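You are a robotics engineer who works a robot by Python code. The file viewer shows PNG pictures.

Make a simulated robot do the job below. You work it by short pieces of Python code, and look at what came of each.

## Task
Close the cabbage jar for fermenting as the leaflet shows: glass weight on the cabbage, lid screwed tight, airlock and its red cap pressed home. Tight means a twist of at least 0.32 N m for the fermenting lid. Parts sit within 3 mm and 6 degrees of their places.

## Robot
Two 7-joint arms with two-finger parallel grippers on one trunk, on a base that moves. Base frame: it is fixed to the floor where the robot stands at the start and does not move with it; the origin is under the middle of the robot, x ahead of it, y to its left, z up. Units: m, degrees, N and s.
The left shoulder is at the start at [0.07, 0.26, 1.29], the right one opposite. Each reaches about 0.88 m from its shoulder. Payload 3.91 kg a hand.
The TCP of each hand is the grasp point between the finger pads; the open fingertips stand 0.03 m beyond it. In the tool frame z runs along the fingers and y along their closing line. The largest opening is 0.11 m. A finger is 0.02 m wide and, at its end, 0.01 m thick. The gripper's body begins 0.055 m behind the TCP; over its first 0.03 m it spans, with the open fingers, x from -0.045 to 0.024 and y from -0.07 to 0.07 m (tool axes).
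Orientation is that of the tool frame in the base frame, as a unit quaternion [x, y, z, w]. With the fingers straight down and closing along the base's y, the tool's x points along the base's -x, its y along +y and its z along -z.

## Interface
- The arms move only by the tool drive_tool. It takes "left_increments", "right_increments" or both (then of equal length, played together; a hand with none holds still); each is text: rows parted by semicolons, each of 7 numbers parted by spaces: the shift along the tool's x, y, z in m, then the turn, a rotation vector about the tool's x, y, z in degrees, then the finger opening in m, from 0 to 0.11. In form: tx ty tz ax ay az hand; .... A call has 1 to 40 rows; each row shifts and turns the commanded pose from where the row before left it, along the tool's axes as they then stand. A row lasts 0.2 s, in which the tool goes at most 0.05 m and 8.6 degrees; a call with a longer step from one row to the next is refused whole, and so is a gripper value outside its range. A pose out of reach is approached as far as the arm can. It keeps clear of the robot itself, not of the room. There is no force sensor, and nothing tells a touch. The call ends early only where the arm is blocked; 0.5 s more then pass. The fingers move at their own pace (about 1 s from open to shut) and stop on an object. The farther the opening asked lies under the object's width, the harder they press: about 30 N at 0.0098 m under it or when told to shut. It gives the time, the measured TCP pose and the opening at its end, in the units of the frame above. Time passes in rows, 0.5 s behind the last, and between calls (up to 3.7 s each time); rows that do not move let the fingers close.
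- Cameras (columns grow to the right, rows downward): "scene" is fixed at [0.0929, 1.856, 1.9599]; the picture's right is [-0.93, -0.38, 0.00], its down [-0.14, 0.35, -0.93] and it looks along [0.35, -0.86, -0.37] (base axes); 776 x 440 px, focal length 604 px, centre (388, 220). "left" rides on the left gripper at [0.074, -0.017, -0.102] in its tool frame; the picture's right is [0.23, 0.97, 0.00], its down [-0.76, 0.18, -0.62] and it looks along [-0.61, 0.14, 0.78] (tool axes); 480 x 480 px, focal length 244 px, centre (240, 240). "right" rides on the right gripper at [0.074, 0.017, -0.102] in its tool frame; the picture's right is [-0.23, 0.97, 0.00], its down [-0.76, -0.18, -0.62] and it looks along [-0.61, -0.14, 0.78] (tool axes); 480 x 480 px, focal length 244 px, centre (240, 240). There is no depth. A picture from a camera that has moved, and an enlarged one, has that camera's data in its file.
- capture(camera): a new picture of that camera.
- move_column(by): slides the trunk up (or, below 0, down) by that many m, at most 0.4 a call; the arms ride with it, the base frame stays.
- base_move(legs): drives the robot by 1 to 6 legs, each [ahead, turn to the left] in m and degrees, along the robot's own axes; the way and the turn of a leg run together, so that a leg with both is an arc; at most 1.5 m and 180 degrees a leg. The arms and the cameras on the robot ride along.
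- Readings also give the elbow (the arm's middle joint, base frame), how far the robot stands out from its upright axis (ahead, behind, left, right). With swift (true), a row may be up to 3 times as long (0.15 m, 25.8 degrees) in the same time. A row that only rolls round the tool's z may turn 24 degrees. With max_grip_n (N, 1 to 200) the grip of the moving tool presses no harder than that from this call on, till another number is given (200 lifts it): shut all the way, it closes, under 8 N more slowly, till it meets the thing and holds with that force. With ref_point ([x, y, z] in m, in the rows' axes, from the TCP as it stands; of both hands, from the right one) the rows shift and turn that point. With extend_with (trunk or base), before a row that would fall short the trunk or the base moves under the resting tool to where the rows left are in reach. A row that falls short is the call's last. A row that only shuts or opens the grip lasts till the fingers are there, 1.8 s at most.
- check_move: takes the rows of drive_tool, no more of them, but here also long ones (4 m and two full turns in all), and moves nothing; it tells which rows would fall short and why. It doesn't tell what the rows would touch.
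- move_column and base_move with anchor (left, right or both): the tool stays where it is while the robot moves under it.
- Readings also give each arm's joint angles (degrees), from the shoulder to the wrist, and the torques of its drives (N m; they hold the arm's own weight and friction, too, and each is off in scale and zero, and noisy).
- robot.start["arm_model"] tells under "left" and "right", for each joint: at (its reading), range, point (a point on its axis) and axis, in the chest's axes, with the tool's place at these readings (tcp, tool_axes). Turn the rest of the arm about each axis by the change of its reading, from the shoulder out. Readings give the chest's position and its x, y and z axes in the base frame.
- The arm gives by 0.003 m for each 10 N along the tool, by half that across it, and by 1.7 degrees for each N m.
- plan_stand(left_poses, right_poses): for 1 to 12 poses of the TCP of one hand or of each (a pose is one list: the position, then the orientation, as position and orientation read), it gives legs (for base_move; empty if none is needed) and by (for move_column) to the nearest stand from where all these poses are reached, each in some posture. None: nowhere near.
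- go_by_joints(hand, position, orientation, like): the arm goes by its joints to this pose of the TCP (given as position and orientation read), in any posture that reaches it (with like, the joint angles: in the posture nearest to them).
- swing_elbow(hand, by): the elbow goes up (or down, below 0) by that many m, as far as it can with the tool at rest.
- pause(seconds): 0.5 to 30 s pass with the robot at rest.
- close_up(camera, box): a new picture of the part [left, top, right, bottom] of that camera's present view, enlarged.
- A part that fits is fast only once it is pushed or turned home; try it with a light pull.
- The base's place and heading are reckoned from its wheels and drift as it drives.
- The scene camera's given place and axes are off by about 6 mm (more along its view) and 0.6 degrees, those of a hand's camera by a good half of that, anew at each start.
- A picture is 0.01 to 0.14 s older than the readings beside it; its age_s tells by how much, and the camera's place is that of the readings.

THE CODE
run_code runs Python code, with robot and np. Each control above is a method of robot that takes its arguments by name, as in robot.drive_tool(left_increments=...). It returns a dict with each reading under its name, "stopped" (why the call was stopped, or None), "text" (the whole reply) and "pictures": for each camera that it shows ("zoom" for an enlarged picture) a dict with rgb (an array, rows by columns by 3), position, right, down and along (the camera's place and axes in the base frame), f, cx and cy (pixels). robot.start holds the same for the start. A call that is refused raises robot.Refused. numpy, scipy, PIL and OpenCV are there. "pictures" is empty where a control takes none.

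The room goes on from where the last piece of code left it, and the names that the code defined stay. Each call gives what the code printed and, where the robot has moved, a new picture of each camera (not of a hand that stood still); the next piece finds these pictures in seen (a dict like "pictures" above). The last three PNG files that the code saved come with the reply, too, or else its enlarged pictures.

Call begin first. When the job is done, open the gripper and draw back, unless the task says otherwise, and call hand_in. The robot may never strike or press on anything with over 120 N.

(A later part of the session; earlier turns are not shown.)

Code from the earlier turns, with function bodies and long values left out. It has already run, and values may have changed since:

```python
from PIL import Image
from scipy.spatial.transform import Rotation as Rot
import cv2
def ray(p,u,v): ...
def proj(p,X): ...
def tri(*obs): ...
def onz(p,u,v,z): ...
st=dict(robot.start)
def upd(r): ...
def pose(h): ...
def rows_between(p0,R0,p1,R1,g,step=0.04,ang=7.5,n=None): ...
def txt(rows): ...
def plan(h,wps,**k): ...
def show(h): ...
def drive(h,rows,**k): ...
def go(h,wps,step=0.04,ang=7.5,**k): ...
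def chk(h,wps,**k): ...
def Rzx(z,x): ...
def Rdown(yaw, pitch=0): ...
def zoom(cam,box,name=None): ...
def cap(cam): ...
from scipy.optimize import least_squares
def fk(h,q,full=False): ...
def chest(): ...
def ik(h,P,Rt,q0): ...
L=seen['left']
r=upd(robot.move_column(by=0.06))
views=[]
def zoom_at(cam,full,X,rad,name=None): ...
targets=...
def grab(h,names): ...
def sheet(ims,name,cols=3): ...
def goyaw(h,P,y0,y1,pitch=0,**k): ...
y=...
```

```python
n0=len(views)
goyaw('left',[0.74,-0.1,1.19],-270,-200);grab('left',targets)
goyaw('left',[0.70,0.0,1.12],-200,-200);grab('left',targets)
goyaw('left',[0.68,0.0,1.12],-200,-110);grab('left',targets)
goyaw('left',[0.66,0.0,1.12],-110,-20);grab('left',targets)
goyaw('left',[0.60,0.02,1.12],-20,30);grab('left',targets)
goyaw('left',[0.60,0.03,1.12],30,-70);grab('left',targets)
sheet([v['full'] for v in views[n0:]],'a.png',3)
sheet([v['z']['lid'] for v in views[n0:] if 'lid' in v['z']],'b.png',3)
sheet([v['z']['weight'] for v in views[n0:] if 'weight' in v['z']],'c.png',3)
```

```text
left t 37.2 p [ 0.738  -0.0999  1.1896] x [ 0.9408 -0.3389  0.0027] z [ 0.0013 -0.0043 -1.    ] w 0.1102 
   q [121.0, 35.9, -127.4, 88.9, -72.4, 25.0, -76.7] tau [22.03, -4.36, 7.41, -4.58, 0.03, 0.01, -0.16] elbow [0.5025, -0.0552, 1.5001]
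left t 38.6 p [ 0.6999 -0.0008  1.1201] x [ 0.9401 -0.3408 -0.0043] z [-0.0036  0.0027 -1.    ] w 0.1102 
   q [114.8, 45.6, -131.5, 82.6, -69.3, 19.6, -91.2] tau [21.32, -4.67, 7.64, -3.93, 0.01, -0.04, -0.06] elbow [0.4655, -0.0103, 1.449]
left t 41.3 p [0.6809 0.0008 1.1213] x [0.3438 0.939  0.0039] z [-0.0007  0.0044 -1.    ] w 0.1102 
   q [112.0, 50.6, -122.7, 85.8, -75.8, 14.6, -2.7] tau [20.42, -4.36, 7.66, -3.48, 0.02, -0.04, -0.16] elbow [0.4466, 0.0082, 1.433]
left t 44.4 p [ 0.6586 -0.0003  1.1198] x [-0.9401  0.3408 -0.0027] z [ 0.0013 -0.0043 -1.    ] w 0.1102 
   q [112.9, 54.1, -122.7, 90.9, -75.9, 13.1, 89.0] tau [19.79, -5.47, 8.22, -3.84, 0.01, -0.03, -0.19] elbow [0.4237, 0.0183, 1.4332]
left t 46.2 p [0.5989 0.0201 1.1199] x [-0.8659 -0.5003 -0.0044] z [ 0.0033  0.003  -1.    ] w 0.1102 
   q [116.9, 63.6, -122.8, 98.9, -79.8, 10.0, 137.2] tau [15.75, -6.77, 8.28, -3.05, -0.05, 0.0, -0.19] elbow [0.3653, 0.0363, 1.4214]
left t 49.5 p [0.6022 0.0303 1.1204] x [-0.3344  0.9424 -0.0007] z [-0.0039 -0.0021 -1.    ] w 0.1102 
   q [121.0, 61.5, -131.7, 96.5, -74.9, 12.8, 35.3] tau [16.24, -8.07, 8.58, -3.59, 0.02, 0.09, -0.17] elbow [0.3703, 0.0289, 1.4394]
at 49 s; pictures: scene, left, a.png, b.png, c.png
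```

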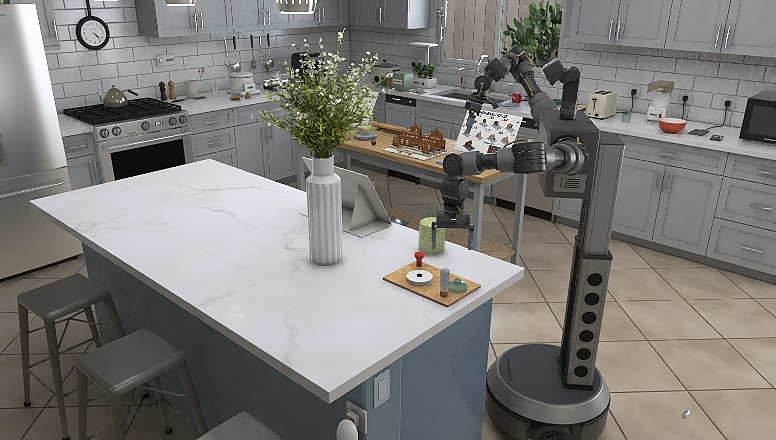

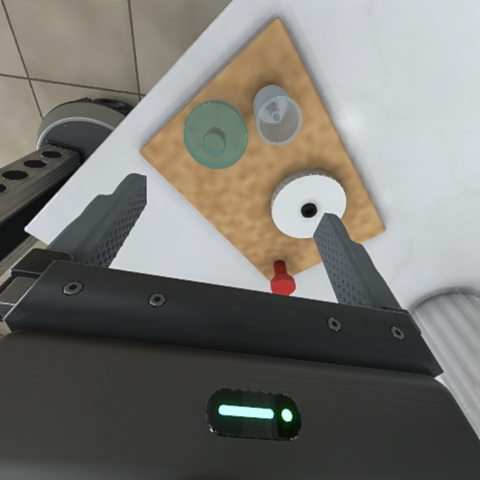

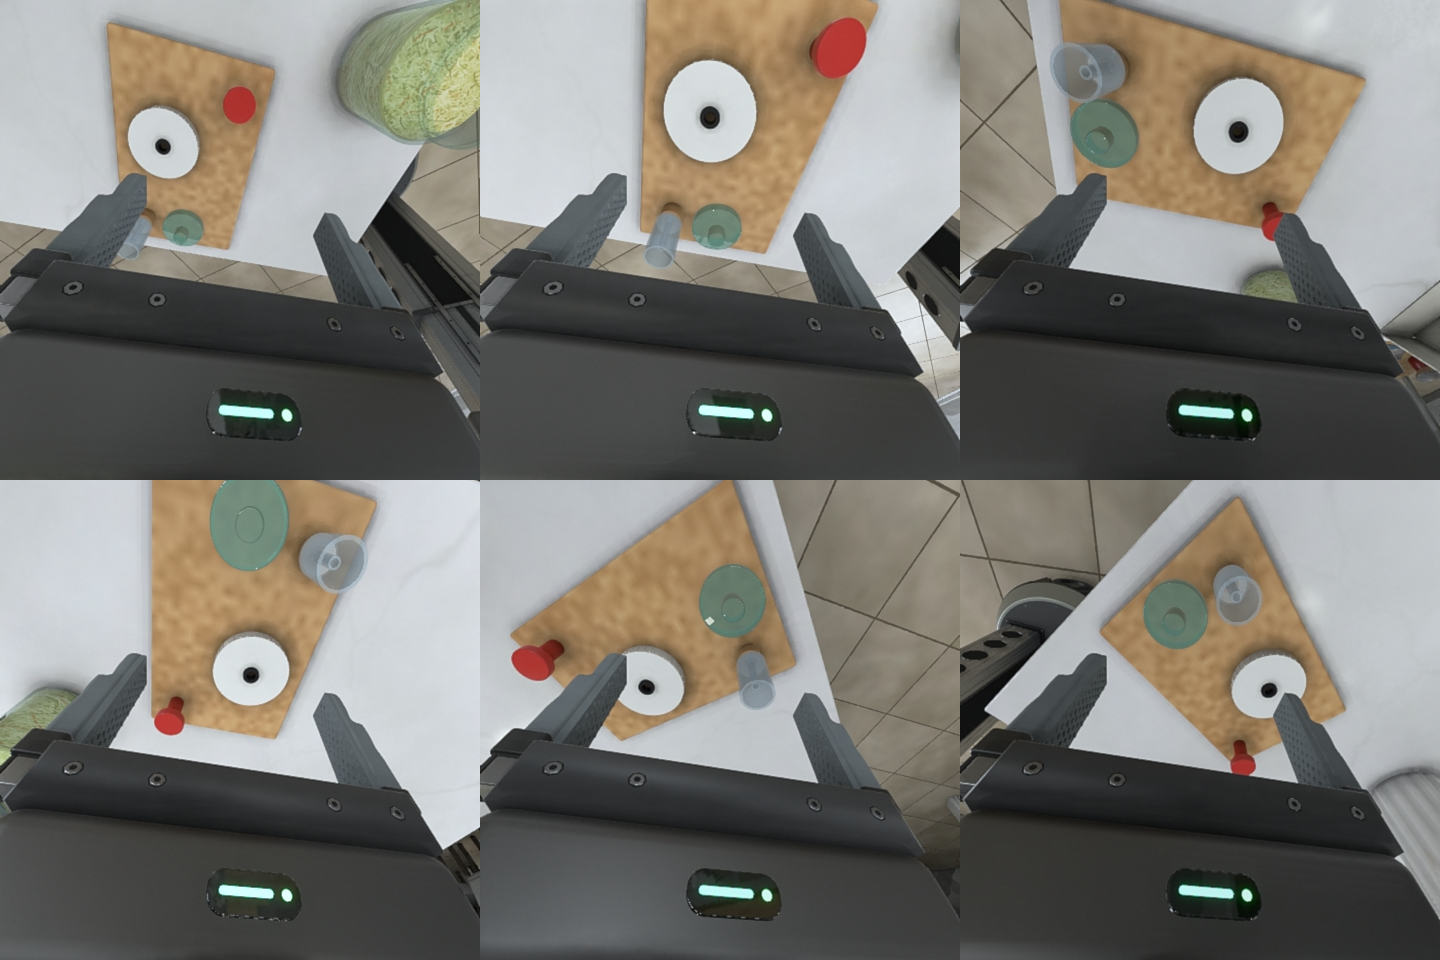

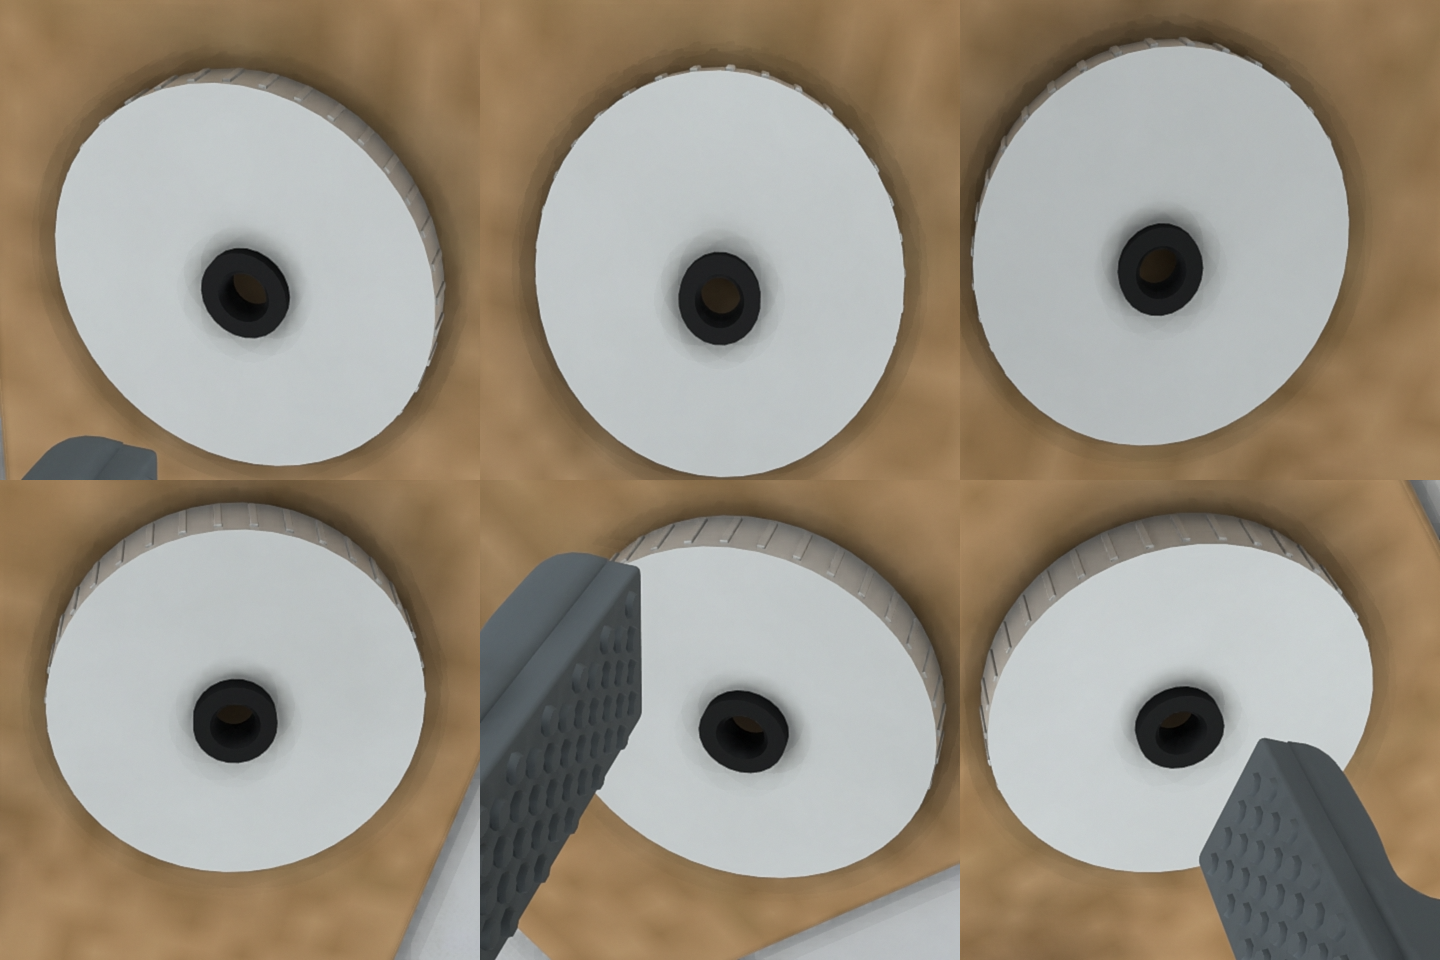

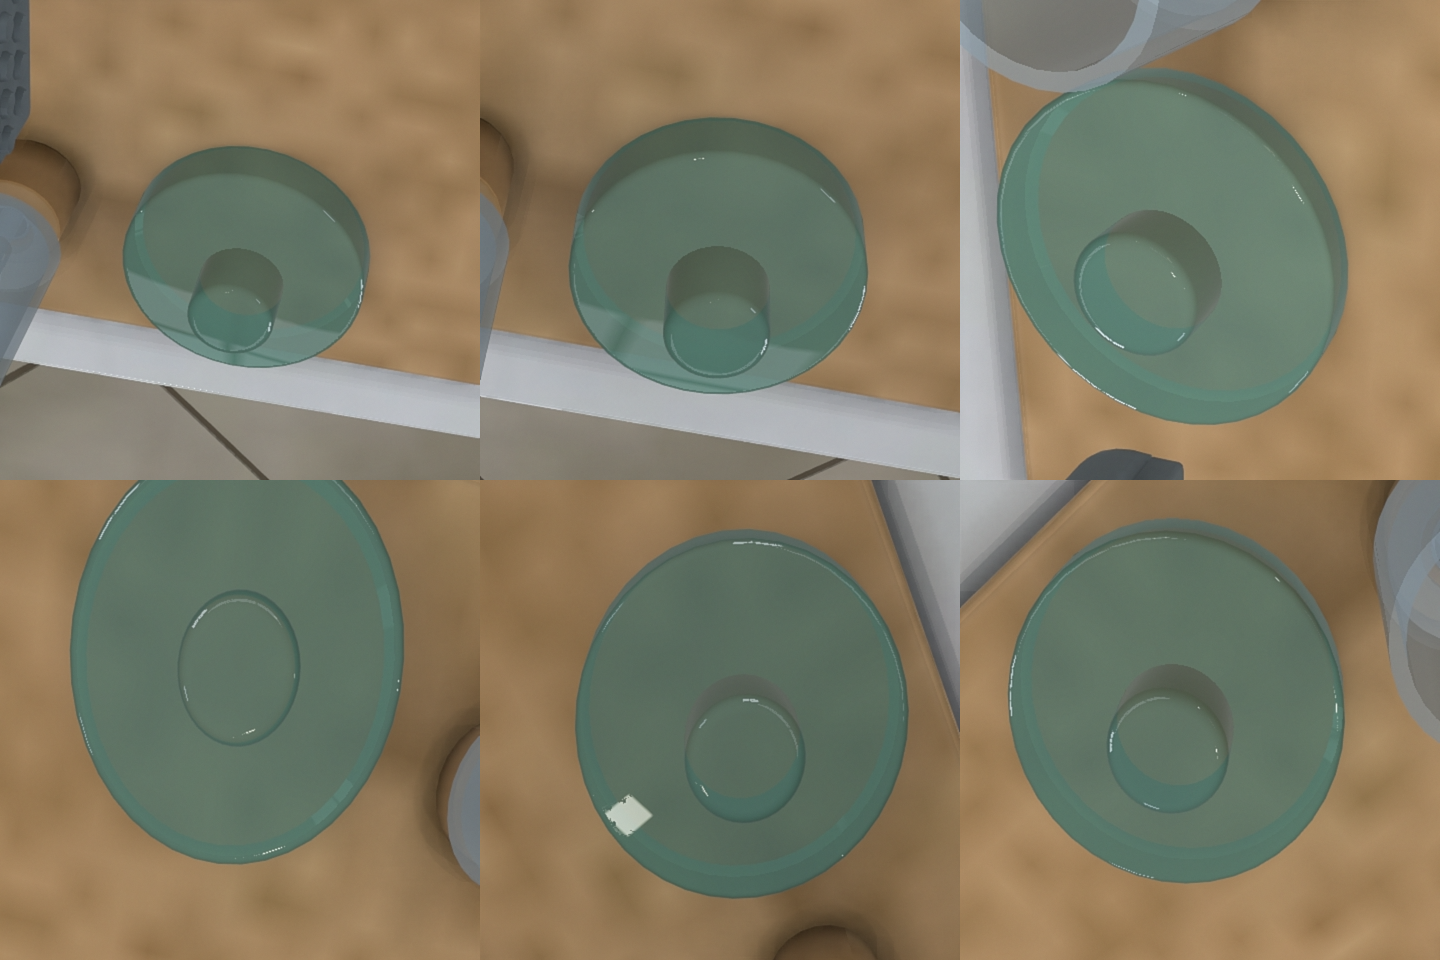

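```python
chk('left',[([0.50,-0.10,1.12],Rdown(0,0)),([0.55,-0.14,1.08],Rdown(55,45))])
chk('left',[([0.50,-0.10,1.12],Rdown(0,0)),([0.55,-0.25,1.1],Rdown(-5,50))])
def subedge(img,maskf):
    m=maskf(img.astype(float)).astype(np.uint8)
    m=cv2.morphologyEx(m,cv2.MORPH_OPEN,np.ones((5,5),np.uint8))
    cs,_=cv2.findContours(m,cv2.RETR_EXTERNAL,cv2.CHAIN_APPROX_NONE)
    return cs
def white(a):
    a=cv2.GaussianBlur(a,(0,0),1.0);ref=np.percentile(a[...,2],80)
    return a[...,2]>0.85*ref
def lid_edges(z):
    a=z['rgb'];cs=subedge(a,white)
    X=targets['lid'][0];uv=proj(z,X)
    cs=[c for c in cs if cv2.contourArea(c)>3000 and cv2.pointPolygonTest(c,(float(uv[0]),float(uv[1])),False)>0]
    if not cs: return None
    c=cs[0][:,0,:].astype(float)+0.5
    return c[(c>3).all(1)&(c<477).all(1)][::6]
ims=[]
for v in views:
    if 'lid' in v['z']:
        e=lid_edges(v['z']['lid']);v['lid_e']=e
        im=v['z']['lid']['rgb'].copy()
        if e is not None:
            for u in e: cv2.circle(im,(int(u[0]),int(u[1])),1,(255,0,0),-1)
        ims.append(im)
sheet(ims,'a.png',3)
sheet([v['z']['red'] for v in views if 'red' in v['z']],'b.png',3)
sheet([v['z']['air'] for v in views if 'air' in v['z']],'c.png',3)
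```

```text
left hand would fall short: row 13, 14, 15, 16, 17, 18, 19, 20 (row 13: joint 3, 4 at its end (1 is at the shoulder); short by 0.006 m and 6.0 degrees; the last pose is in reach with the trunk moved by -0.35 m; with extend_with the robot looks for a place from which the rows are in reach)
left hand would fall short: row 12, 13, 14, 15, 16, 17 (row 12: joint 3, 4 at its end (1 is at the shoulder); short by 0.02 m and 6.0 degrees; the last pose is in reach with the trunk moved by -0.4 m; with extend_with the robot looks for a place from which the rows are in reach)
at 49 s; pictures: scene, a.png, b.png, c.png
```

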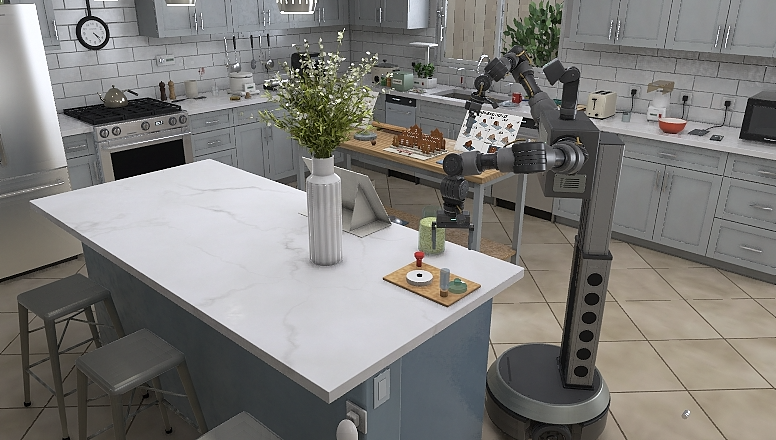

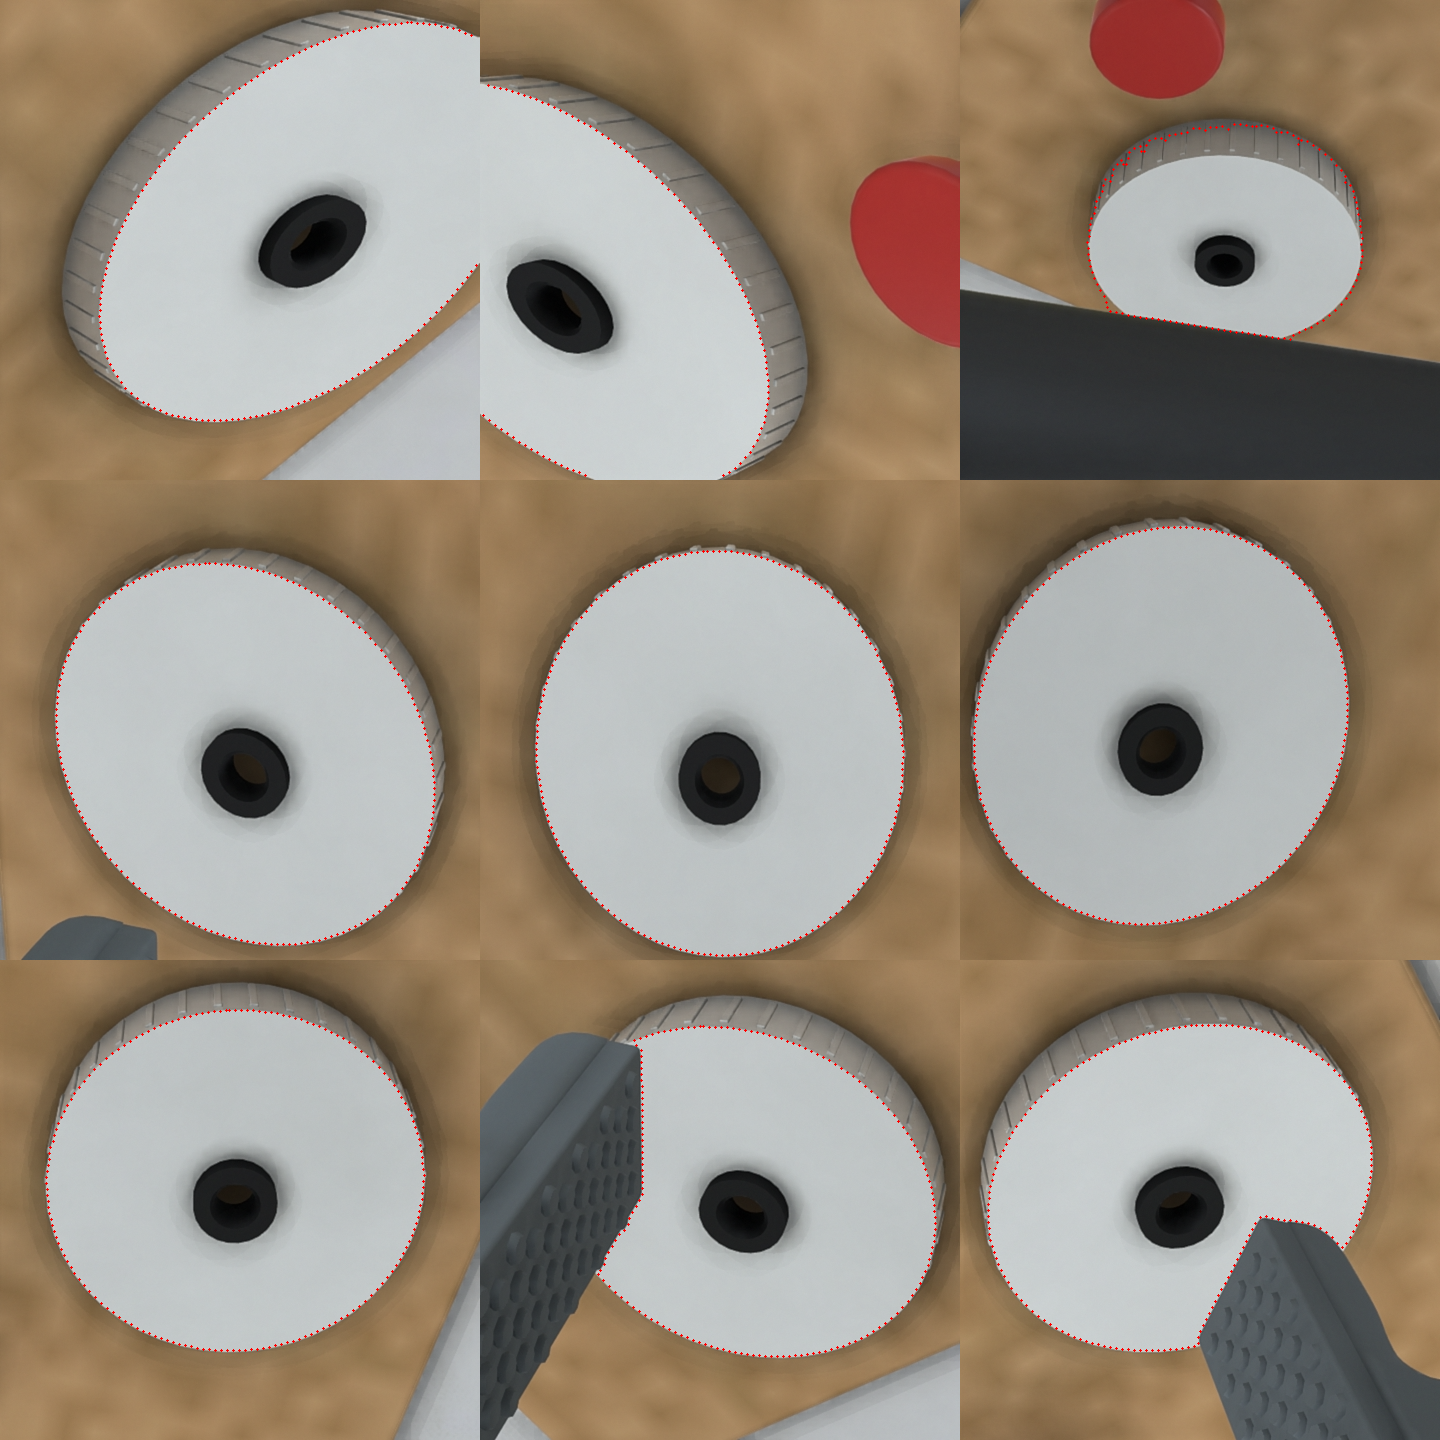

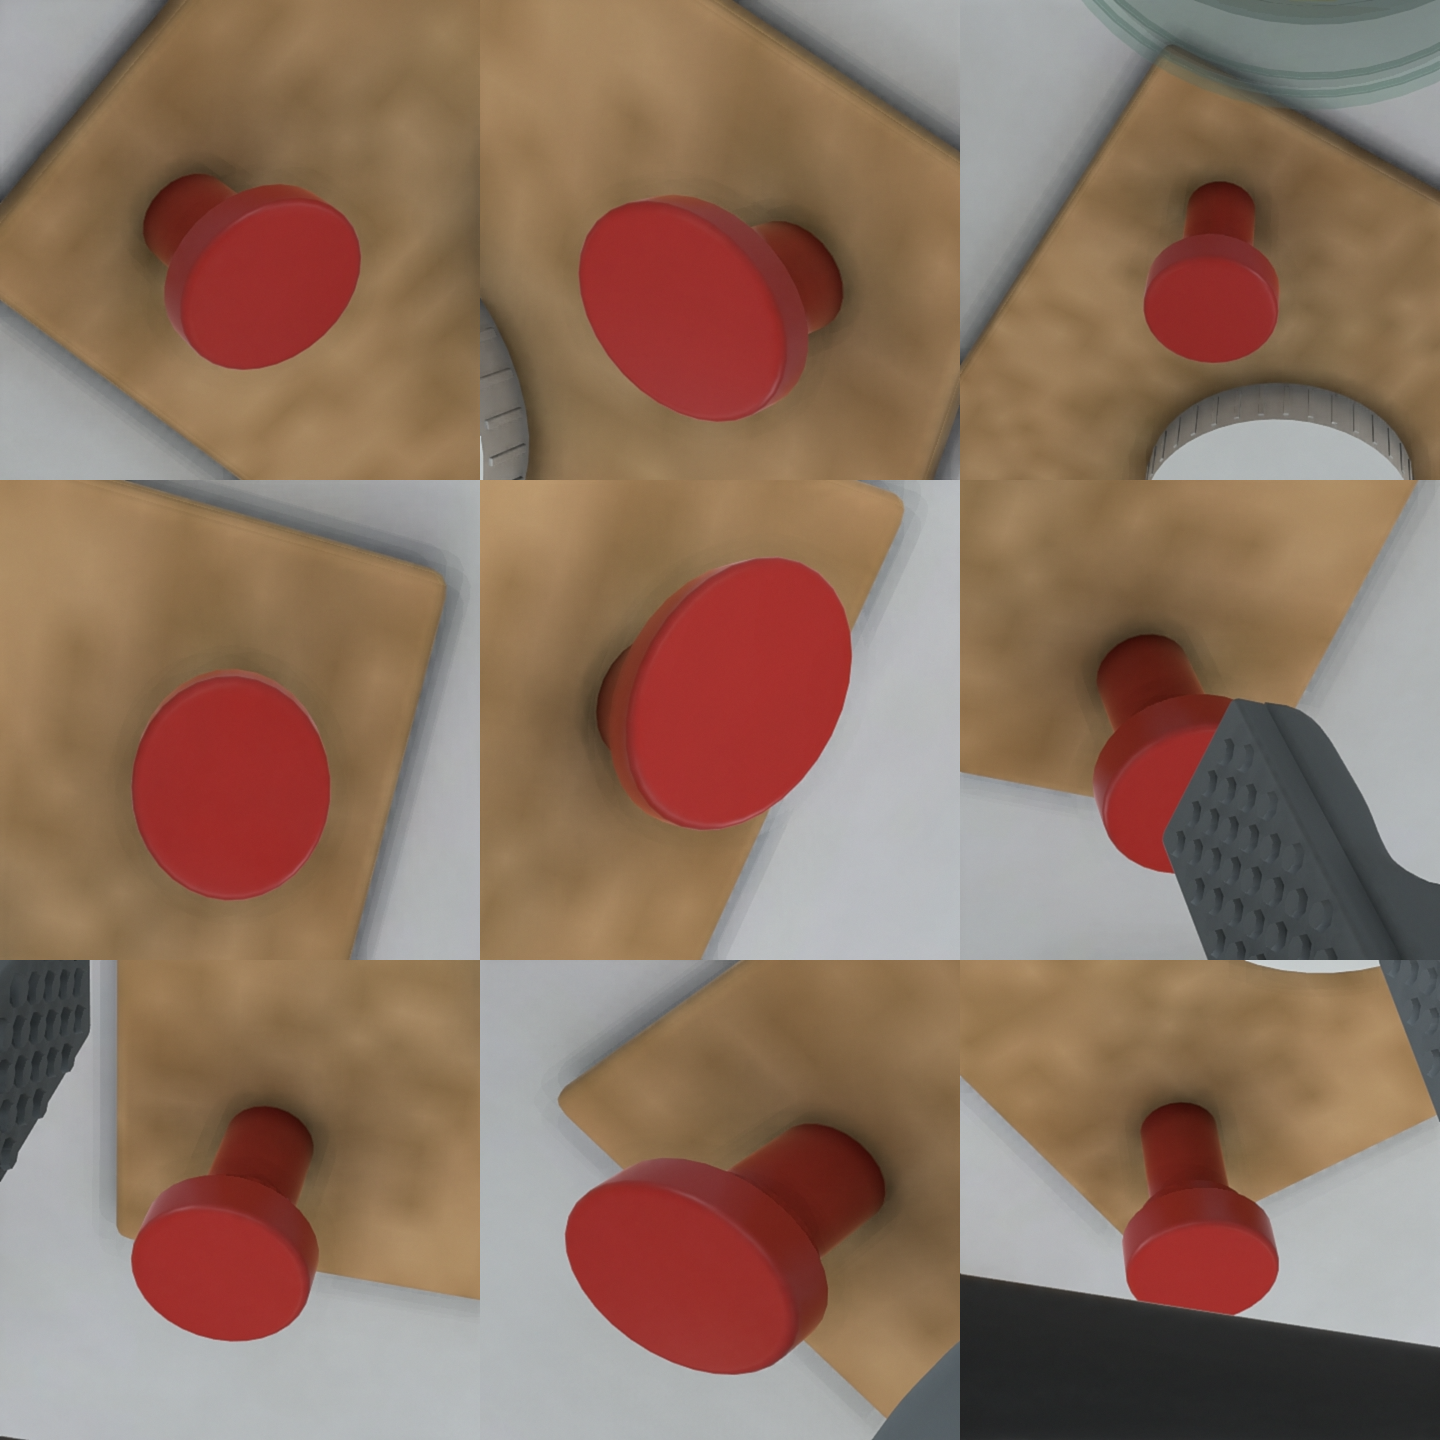

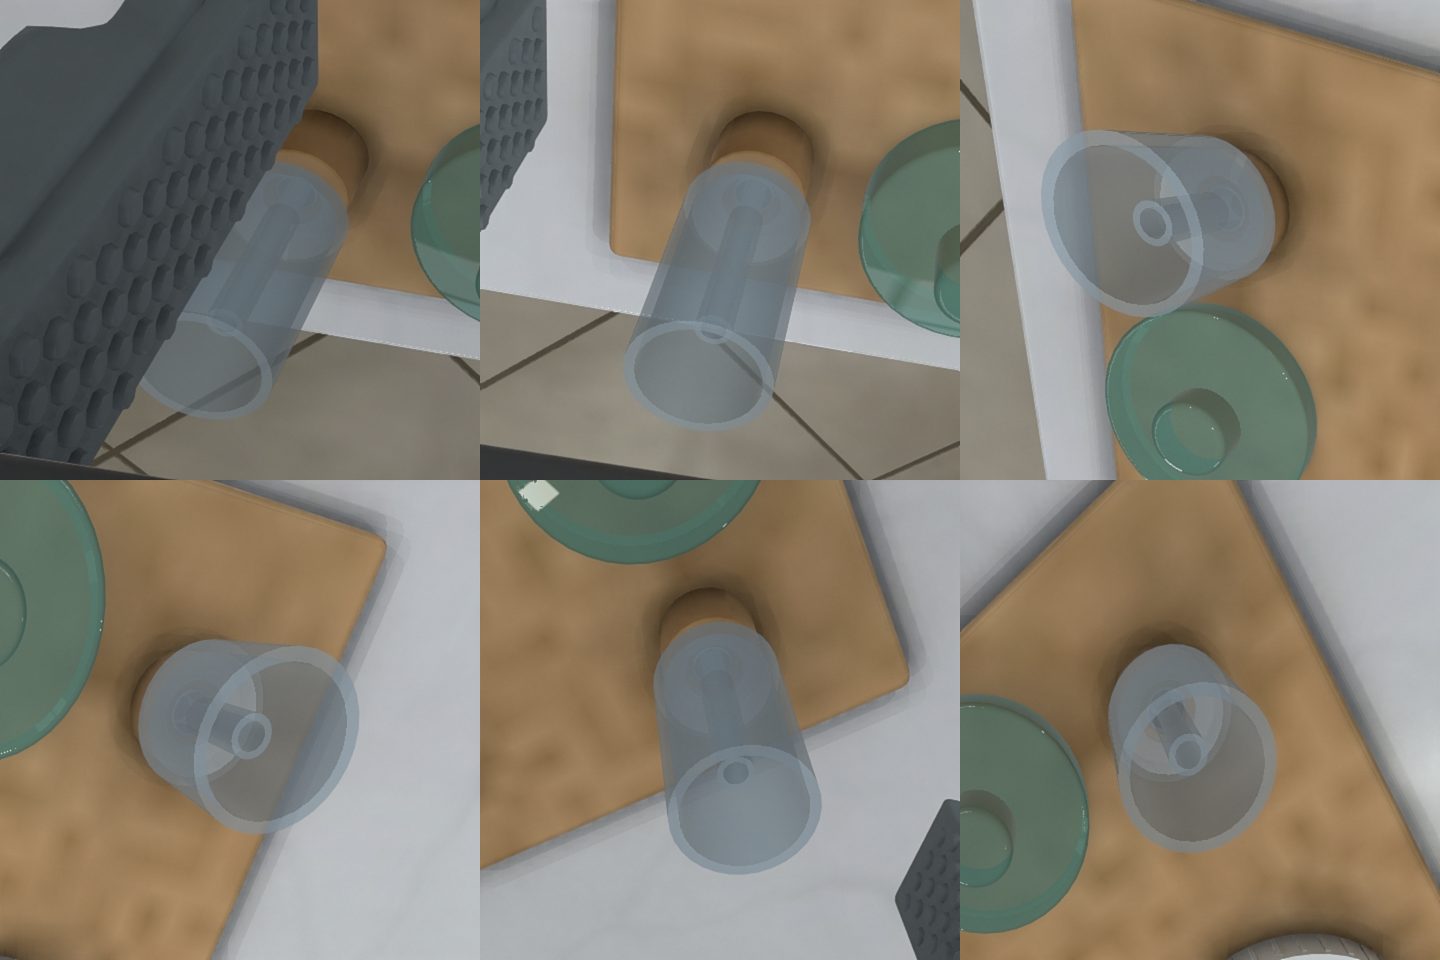

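```python
cal={'left':np.zeros(6),'right':np.zeros(6)}
def corr(p,c):
    B=np.stack([p['right'],p['down'],p['along']],1);U,_,Vt=np.linalg.svd(B);B=U@Vt
    B2=B@Rot.from_rotvec(c[3:]).as_matrix()
    q=dict(p);q['position']=p['position']+B@c[:3];q['right'],q['down'],q['along']=B2.T;return q
def rays(p,uv):
    uv=np.atleast_2d(np.array(uv,float))
    d=p['along']+np.outer((uv[:,0]-p['cx'])/p['f'],p['right'])+np.outer((uv[:,1]-p['cy'])/p['f'],p['down'])
    return d/np.linalg.norm(d,axis=1,keepdims=True)
def planez(p,uv,z):
    d=rays(p,uv);return p['position']+d*((z-p['position'][2])/d[:,2])[:,None]
# rectified cabbage views for matching
def rect(p,c,z,half,n=600):
    g=(np.arange(n)+0.5)/n*2*half-half
    X=np.stack([c[0]+g[None,:]+0*g[:,None],c[1]-g[:,None]+0*g[None,:],np.full((n,n),z)],-1)
    uv=proj(p,X.reshape(-1,3)).reshape(n,n,2).astype(np.float32)-0.5
    return cv2.remap(p['rgb'],uv[...,0],uv[...,1],cv2.INTER_CUBIC),X
sift=cv2.SIFT_create(1500);fe=[]
for v in views[:4]:
    im,X=rect(v['z']['jar'],[0.775,-0.28],1.035,0.045,400)
    k,d=sift.detectAndCompute(cv2.cvtColor(im,cv2.COLOR_RGB2GRAY),None)
    pts=np.array([x.pt for x in k]);W=np.stack([0.775+(pts[:,0]+.5)/400*.09-.045,-0.28-((pts[:,1]+.5)/400*.09-.045),np.full(len(pts),1.035)],1)
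    fe.append((proj(v['z']['jar'],W),d,W))
M=[]
for i in range(4):
  for j in range(i+1,4):
    ms=cv2.BFMatcher().knnMatch(fe[i][1],fe[j][1],k=2);ms=[a for a,b in ms if a.distance<0.65*b.distance]
    dd=np.array([fe[i][2][a.queryIdx]-fe[j][2][a.trainIdx] for a in ms]);ok=np.linalg.norm(dd-np.median(dd,0),axis=1)<0.001
    ms=[a for a,o in zip(ms,ok) if o][:60];print(i,j,len(ms),np.median(dd,0))
    M.append((i,j,fe[i][0][[a.queryIdx for a in ms]],fe[j][0][[a.trainIdx for a in ms]]))
LV=[i for i,v in enumerate(views) if v.get('lid_e') is not None and i!=3]
def res(x,per=True,parts=False):
    c=x[:6];lx,ly,lz,lr,cz=x[6:11];pv=x[11:].reshape(-1,6) if per else np.zeros((len(views),6))
    out=[]
    for i in LV:
        p=corr(views[i]['z']['lid'],c+pv[i]);W=planez(p,views[i]['lid_e'],lz);out.append((np.hypot(W[:,0]-lx,W[:,1]-ly)-lr)/0.0002)
    for i,j,a,b in M:
        out.append(((planez(corr(views[i]['z']['jar'],c+pv[i]),a,cz)-planez(corr(views[j]['z']['jar'],c+pv[j]),b,cz))[:,:2]/0.0002).ravel())
    if parts: return out
    out.append(c/np.r_[[0.004]*3,[0.007]*3])
    if per: out.append((pv/np.r_[[0.0002]*3,[0.0006]*3]).ravel())
    return np.concatenate(out)
x0=np.r_[np.zeros(6),0.73,0.006,0.95,0.043,1.035]
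s=least_squares(lambda x:res(x,False),x0,loss='cauchy',x_scale=0.001);print(s.x,np.degrees(s.x[3:6]))
print([round(float(np.median(abs(o))*0.2),2) for o in res(s.x,False,True)])
s2=least_squares(res,np.r_[s.x,np.zeros(6*len(views))],loss='cauchy',x_scale=0.001);print(s2.x[:11],np.degrees(s2.x[3:6]))
print([round(float(np.median(abs(o))*0.2),2) for o in res(s2.x,True,True)]);print(s2.x[11:].reshape(-1,6)*1000)
print('sd',np.sqrt(np.diag(np.linalg.inv(s2.jac.T@s2.jac)))[:11]*1000)
```

```text
0 1 60 [0.0091 0.0087 0.    ]
0 2 60 [0.0177 0.0004 0.    ]
0 3 60 [ 0.0104 -0.0085  0.    ]
1 2 60 [ 0.0086 -0.0083  0.    ]
1 3 60 [ 0.0013 -0.0172  0.    ]
2 3 60 [-0.0073 -0.009   0.    ]
[ 0.0024 -0.0088  0.     -0.001  -0.0035  0.0018  0.7236  0.0066  0.9414  0.047   1.0354] [-0.0589 -0.1984  0.1029]
[0.08, 0.41, 0.14, 0.32, 0.89, 0.13, 0.64, 0.97, 0.37, 0.3, 0.79, 0.1, 0.59, 0.52]
[ 0.0031 -0.0054 -0.0014  0.0047 -0.0078  0.0038  0.7239  0.0065  0.9443  0.0468  1.0393] [ 0.2701 -0.4446  0.215 ]
[0.06, 0.06, 0.06, 0.06, 0.06, 0.06, 0.08, 0.08, 0.03, 0.02, 0.03, 0.03, 0.02, 0.03]
[[ 0.0423 -0.1046 -0.0051  1.6954  1.7339  1.2642]
 [ 0.0562  0.0813 -0.5556 -0.0786  0.3312 -0.5153]
 [-0.0257 -0.0268  0.5857 -0.0155 -0.3703 -0.4205]
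 [-0.0232  0.0441 -0.0545 -0.0059 -2.796   0.5006]
 [ 0.0715  0.0085  1.3896 -0.161   0.5059  0.1332]
 [-0.2163 -0.861   0.3267  0.0932 -0.2118 -0.09  ]
 [ 1.6134  0.0137 -0.0245  0.075   0.1674  0.1032]
 [ 0.5953  0.0577  1.048  -0.0844  0.0362 -0.0645]
 [-0.0767 -0.0526 -0.1387  0.1619 -0.4617  0.0012]
 [-0.0215  0.0099  0.0192 -2.2561 -0.084  -0.0041]]
sd [0.1636 3.7677 4.6796 0.8089 0.8626 1.0999 0.1807 0.2398 6.0459 0.0525 6.0596]
at 49 s; pictures: none, as the robot has not moved
```

```python
def tryik(h,P,Rt,q0=None):
    c,C=chest();q,e,m=ik(h,C.T@(np.array(P)-c),C.T@Rt,np.array(st[h+'_joint angles'] if q0 is None else q0,float))
    print(np.array(P),q.round(),round(e,2),round(m),'elbow',c+C@fk(h,q,True)[2][3]);return q
tryik('left',[0.66,-0.02,1.1],Rdown(10,20))
tryik('left',[0.68,0.0,1.1],Rdown(-90,-30))
tryik('left',[0.73,-0.10,1.12],Rdown(-270,40),[100,30,-120,90,-60,20,-140])
tryik('left',[0.78,-0.14,1.14],Rdown(-250,40),[100,30,-120,90,-60,20,-140])
tryik('left',[0.76,-0.10,1.16],Rdown(-90,40))
tryik('left',[0.70,-0.20,1.16],Rdown(-50,35))
tryik('left',[0.66,0.05,1.12],Rdown(-50,30))
```

```text
[ 0.66 -0.02  1.1 ] [ 103.   68. -109.  109.  -66.   -9.  125.] 0.0 18 elbow [0.3534 0.0452 1.3824]
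[0.68 0.   1.1 ] [ 114.   38. -137.  100.  -75.   -9.   42.] 0.0 9 elbow [ 0.5077 -0.0397  1.4573]
[ 0.73 -0.1   1.12] [ 115.   13. -144.  100.  -76.   -1. -118.] 0.0 3 elbow [ 0.5989 -0.1667  1.4874]
[ 0.78 -0.14  1.14] [ 111.   -0. -147.   73.  -82.   22. -119.] 0.0 0 elbow [ 0.6365 -0.2469  1.4629]
[ 0.76 -0.1   1.16] [ 107.   38. -127.   62.  -63.   64.   14.] 0.0 20 elbow [ 0.5164 -0.037   1.4258]
[ 0.7  -0.2   1.16] [ 97.  61. -94. 117. -55.   9.  84.] 0.0 27 elbow [0.396  0.0349 1.3762]
[0.66 0.05 1.12] [ 104.   68. -111.   76.  -65.   32.   38.] 0.0 19 elbow [0.3526 0.0454 1.3822]
at 49 s; pictures: none, as the robot has not moved
```

```python
n0=len(views)
for P,Rr in [([0.66,0.05,1.13],Rdown(-50,30)),([0.68,0.0,1.12],Rdown(-90,-28)),([0.76,-0.06,1.16],Rdown(-90,38))]:
    go('left',[(P,Rr)]);upd(robot.pause(seconds=0.6));print(pose('left')[0]);grab('left',targets)
sheet([v['full'] for v in views[n0:]],'a.png',3)
sheet([z for v in views[n0:] for z in v['z'].values()],'b.png',3)
print([list(v['z']) for v in views[n0:]])
```

```text
left t 51.0 p [0.6599 0.0489 1.1299] x [-0.5569  0.6636 -0.4995] z [ 0.3234 -0.3807 -0.8663] w 0.1102 
   q [110.8, 67.4, -120.0, 78.1, -61.6, 33.8, 41.3] tau [17.13, -5.42, 8.89, -3.14, 0.67, 0.39, -0.04] elbow [0.3503, 0.0437, 1.396]
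[0.6599 0.0489 1.1299]
left t 54.0 p [0.6812 0.0019 1.1195] x [-0.0021  0.8844  0.4666] z [ 0.0024  0.4667 -0.8844] w 0.1102 
   q [114.9, 41.0, -132.3, 99.8, -79.4, -7.8, 38.8] tau [20.19, -3.53, 7.16, -4.89, -0.55, -0.24, -0.18] elbow [0.4917, -0.0277, 1.4558]
[0.6813 0.0019 1.1194]
left t 56.9 p [ 0.7608 -0.0608  1.1587] x [-0.0045  0.7886 -0.6149] z [-0.0044 -0.6149 -0.7886] w 0.1102 
   q [105.8, 31.9, -137.3, 46.2, -71.9, 74.0, -2.2] tau [25.41, -2.58, 5.07, -5.51, -0.09, 0.82, 0.01] elbow [0.5486, -0.0643, 1.4181]
[ 0.7604 -0.061   1.1589]
[['jar', 'lid', 'red'], ['lid', 'weight', 'air'], ['jar', 'red']]
at 58 s; pictures: scene, left, a.png, b.png
```

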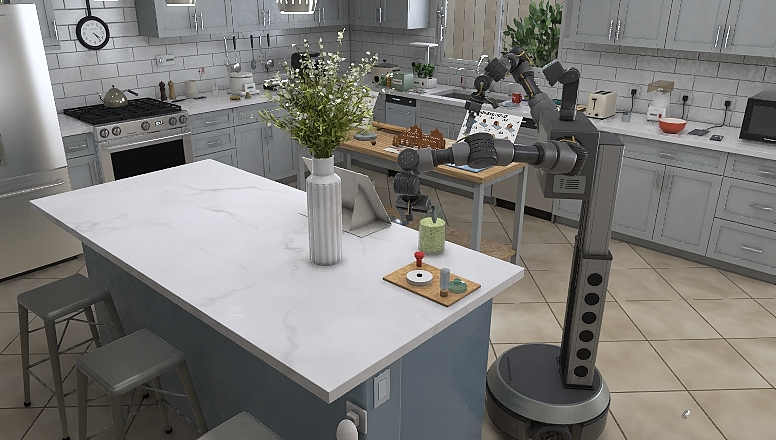

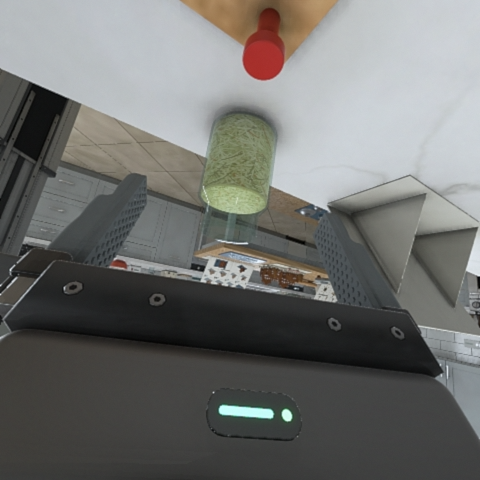

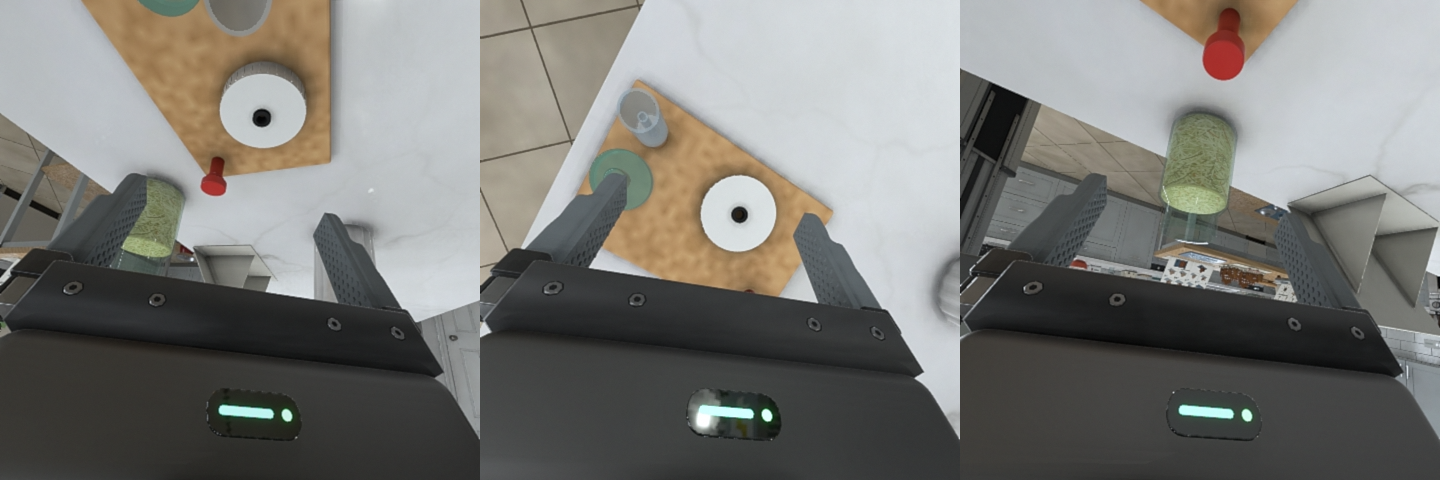

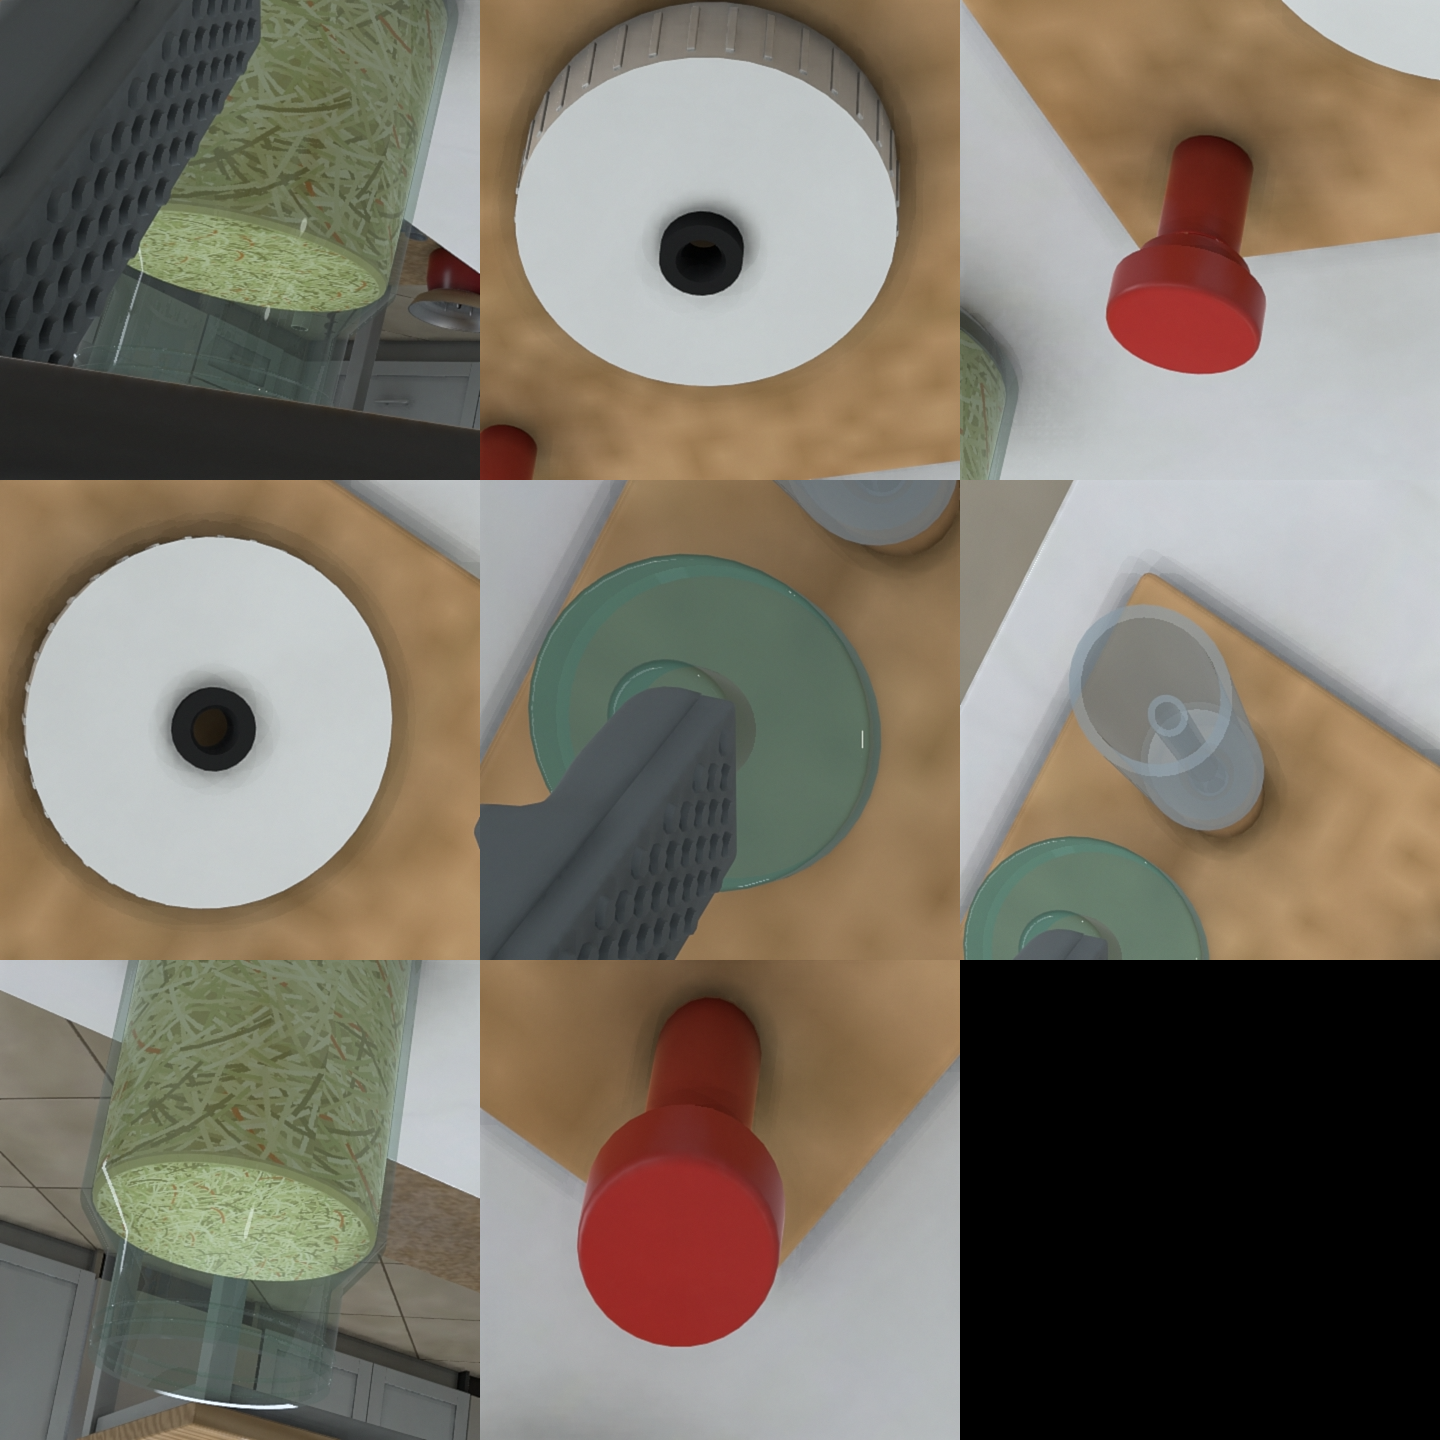

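```python
for v in views[-3:]:
    if 'lid' in v['z']: v['lid_e']=lid_edges(v['z']['lid'])
LV=[i for i,v in enumerate(views) if v.get('lid_e') is not None and i!=3]
def red_edges(z,X):
    cs=subedge(z['rgb'],lambda a:(cv2.GaussianBlur(a,(0,0),1)[...,0]-cv2.GaussianBlur(a,(0,0),1)[...,1])>70)
    c=max(cs,key=cv2.contourArea)[:,0,:].astype(float)+.5;c=c[::4]
    W=planez(z,c,X[2])[:,:2]-X[:2];d=X[:2]-z['position'][:2];d/=np.linalg.norm(d)
    return c[(W@d/np.linalg.norm(W,axis=1))>0.15]
RV=[i for i,v in enumerate(views) if 'red' in v['z'] and i not in (6,9)]
for i in RV: views[i]['red_e']=red_edges(views[i]['z']['red'],np.array([0.764,-0.104,0.98]))
def res(x,parts=False,sp=0.0004,sr=0.0015):
    c=x[:6];lx,ly,lz,lr,cz,rx,ry,rz,rr=x[6:15];pv=x[15:].reshape(-1,6)
    out=[]
    for i in LV:
        p=corr(views[i]['z']['lid'],c+pv[i]);W=planez(p,views[i]['lid_e'],lz);out.append((np.hypot(W[:,0]-lx,W[:,1]-ly)-lr)/0.0003)
    for i in RV:
        p=corr(views[i]['z']['red'],c+pv[i]);W=planez(p,views[i]['red_e'],rz);out.append((np.hypot(W[:,0]-rx,W[:,1]-ry)-rr)/0.0006)
    for i,j,a,b in M:
        out.append(((planez(corr(views[i]['z']['jar'],c+pv[i]),a,cz)-planez(corr(views[j]['z']['jar'],c+pv[j]),b,cz))[:,:2]/0.0004).ravel())
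    if parts: return out
    out=[np.sign(o)*np.sqrt(np.log1p((o*2)**2))/2 for o in out]
    out.append(c/np.r_[[0.004]*3,[0.007]*3])
    out.append((pv/np.r_[[sp]*3,[sr]*3]).ravel())
    return np.concatenate(out)
x0=np.r_[s2.x[:11],0.764,-0.104,0.98,0.019,np.zeros(6*len(views))]
s3=least_squares(res,x0,x_scale=0.001,max_nfev=60);print(s3.x[:15]*1000,np.degrees(s3.x[3:6]))
print([round(float(np.median(abs(o))),2) for o in res(s3.x,True)]);print((s3.x[15:].reshape(-1,6)*1000).round(2))
print('sd',np.sqrt(np.diag(np.linalg.inv(s3.jac.T@s3.jac)))[:15]*1000)
```

```text
[   2.9466   -2.0343   -5.3311    4.7629   -6.2898    3.3316  723.6654    6.5035  949.3291   46.8155 1044.4049  765.1824 -104.5515  982.1481
   18.469 ] [ 0.2729 -0.3604  0.1909]
[0.2, 0.2, 0.2, 0.19, 0.19, 0.21, 0.25, 0.24, 0.26, 0.23, 0.08, 0.11, 0.17, 0.09, 0.09, 0.12, 0.12, 0.23, 0.13, 0.08, 0.08, 0.07, 0.09, 0.06, 0.08]
[[ 0.04 -0.32 -0.15  1.23  0.85  0.91]
 [ 0.01  0.1  -0.41  0.16  0.23 -0.61]
 [ 0.13 -0.09  0.34  0.06 -0.92 -0.53]
 [-0.49  0.04 -0.08  0.92 -1.7   0.5 ]
 [-0.18 -0.08  0.81 -0.71  1.03  0.17]
 [-0.19 -0.51  0.43  1.14 -0.57 -0.47]
 [ 0.59 -0.05  0.05  0.39  2.19  0.98]
 [ 0.22 -0.03  0.61  0.43  0.39 -0.43]
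 [ 0.1  -0.08 -0.61  1.08 -0.98 -0.45]
 [-0.25  0.11 -0.13 -1.21 -0.98 -0.01]
 [-0.05  0.22 -0.42 -0.63 -0.47 -0.54]
 [-0.05  0.38 -0.59 -1.54  0.14  0.11]
 [ 0.17  0.29  0.1  -1.1   0.51  0.54]]
sd [0.2288 0.4814 0.5288 0.8424 0.8902 0.9944 0.2021 0.2122 0.6271 0.0552 0.7714 0.1842 0.1858 0.6286 0.0584]
at 58 s; pictures: none, as the robot has not moved
```

```python
cal['left']=s3.x[:6].copy();PV=s3.x[15:].reshape(-1,6)
def V(i,n): return corr(views[i]['z'][n],cal['left']+PV[i])
print('knob',tri((V(4,'weight'),231,314),(V(5,'weight'),236,334),(V(6,'weight'),176,293),(V(7,'weight'),238,188),(V(8,'weight'),265,278),(V(9,'weight'),208,271)))
print('airtop',tri((V(5,'air'),219,376),(V(6,'air'),162,224),(V(7,'air'),276,260),(V(8,'air'),264,329),(V(9,'air'),237,287),(V(11,'air'),191,210)))
print('airtube',tri((V(5,'air'),233,330),(V(6,'air'),193,223),(V(7,'air'),252,256),(V(8,'air'),256,291),(V(9,'air'),227,273),(V(11,'air'),208,235)))
def circ(c,r,n=90,a0=0,a1=360):
    a=np.radians(np.linspace(a0,a1,n));return np.stack([c[0]+r*np.cos(a),c[1]+r*np.sin(a),np.full(n,c[2])],1)
def overlay(p,cs,scale=2,rot=False):
    im=cv2.resize(p['rgb'],None,fx=scale,fy=scale,interpolation=cv2.INTER_CUBIC)
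    cols=[(255,0,0),(0,0,255),(255,0,255),(0,200,255),(255,160,0),(0,255,0)]
    for k,X in enumerate(cs):
        for u in np.atleast_2d(proj(p,X))*scale-0.5:
            if abs(u).max()<5000: cv2.circle(im,(int(round(u[0])),int(round(u[1]))),1,cols[k%6],-1)
    return im[::-1,::-1] if rot else im
# rectify the jar at rim height
ims=[]
for i in range(4):
    im,X=rect(V(i,'jar'),[0.775,-0.28],1.0444,0.07,700);ims.append(im)
sheet(ims,'a.png',2)
Image.fromarray(overlay(V(12,'jar'),[circ([0.772,-0.279,1.0444],0.05),circ([0.772,-0.279,1.10],0.042)],rot=True)).save('b.png')
```

```text
knob (array([0.5784, 0.0191, 0.9675]), [0.0006, 0.0005, 0.0002, 0.0003, 0.0002, 0.0002])
airtop (array([0.6074, 0.0784, 1.0266]), [0.0003, 0.0003, 0.0004, 0.0008, 0.0003, 0.0003])
airtube (array([0.6077, 0.0779, 1.0106]), [0.0003, 0.0002, 0.0001, 0.0004, 0.0002, 0.0004])
at 58 s; pictures: a.png, b.png
```

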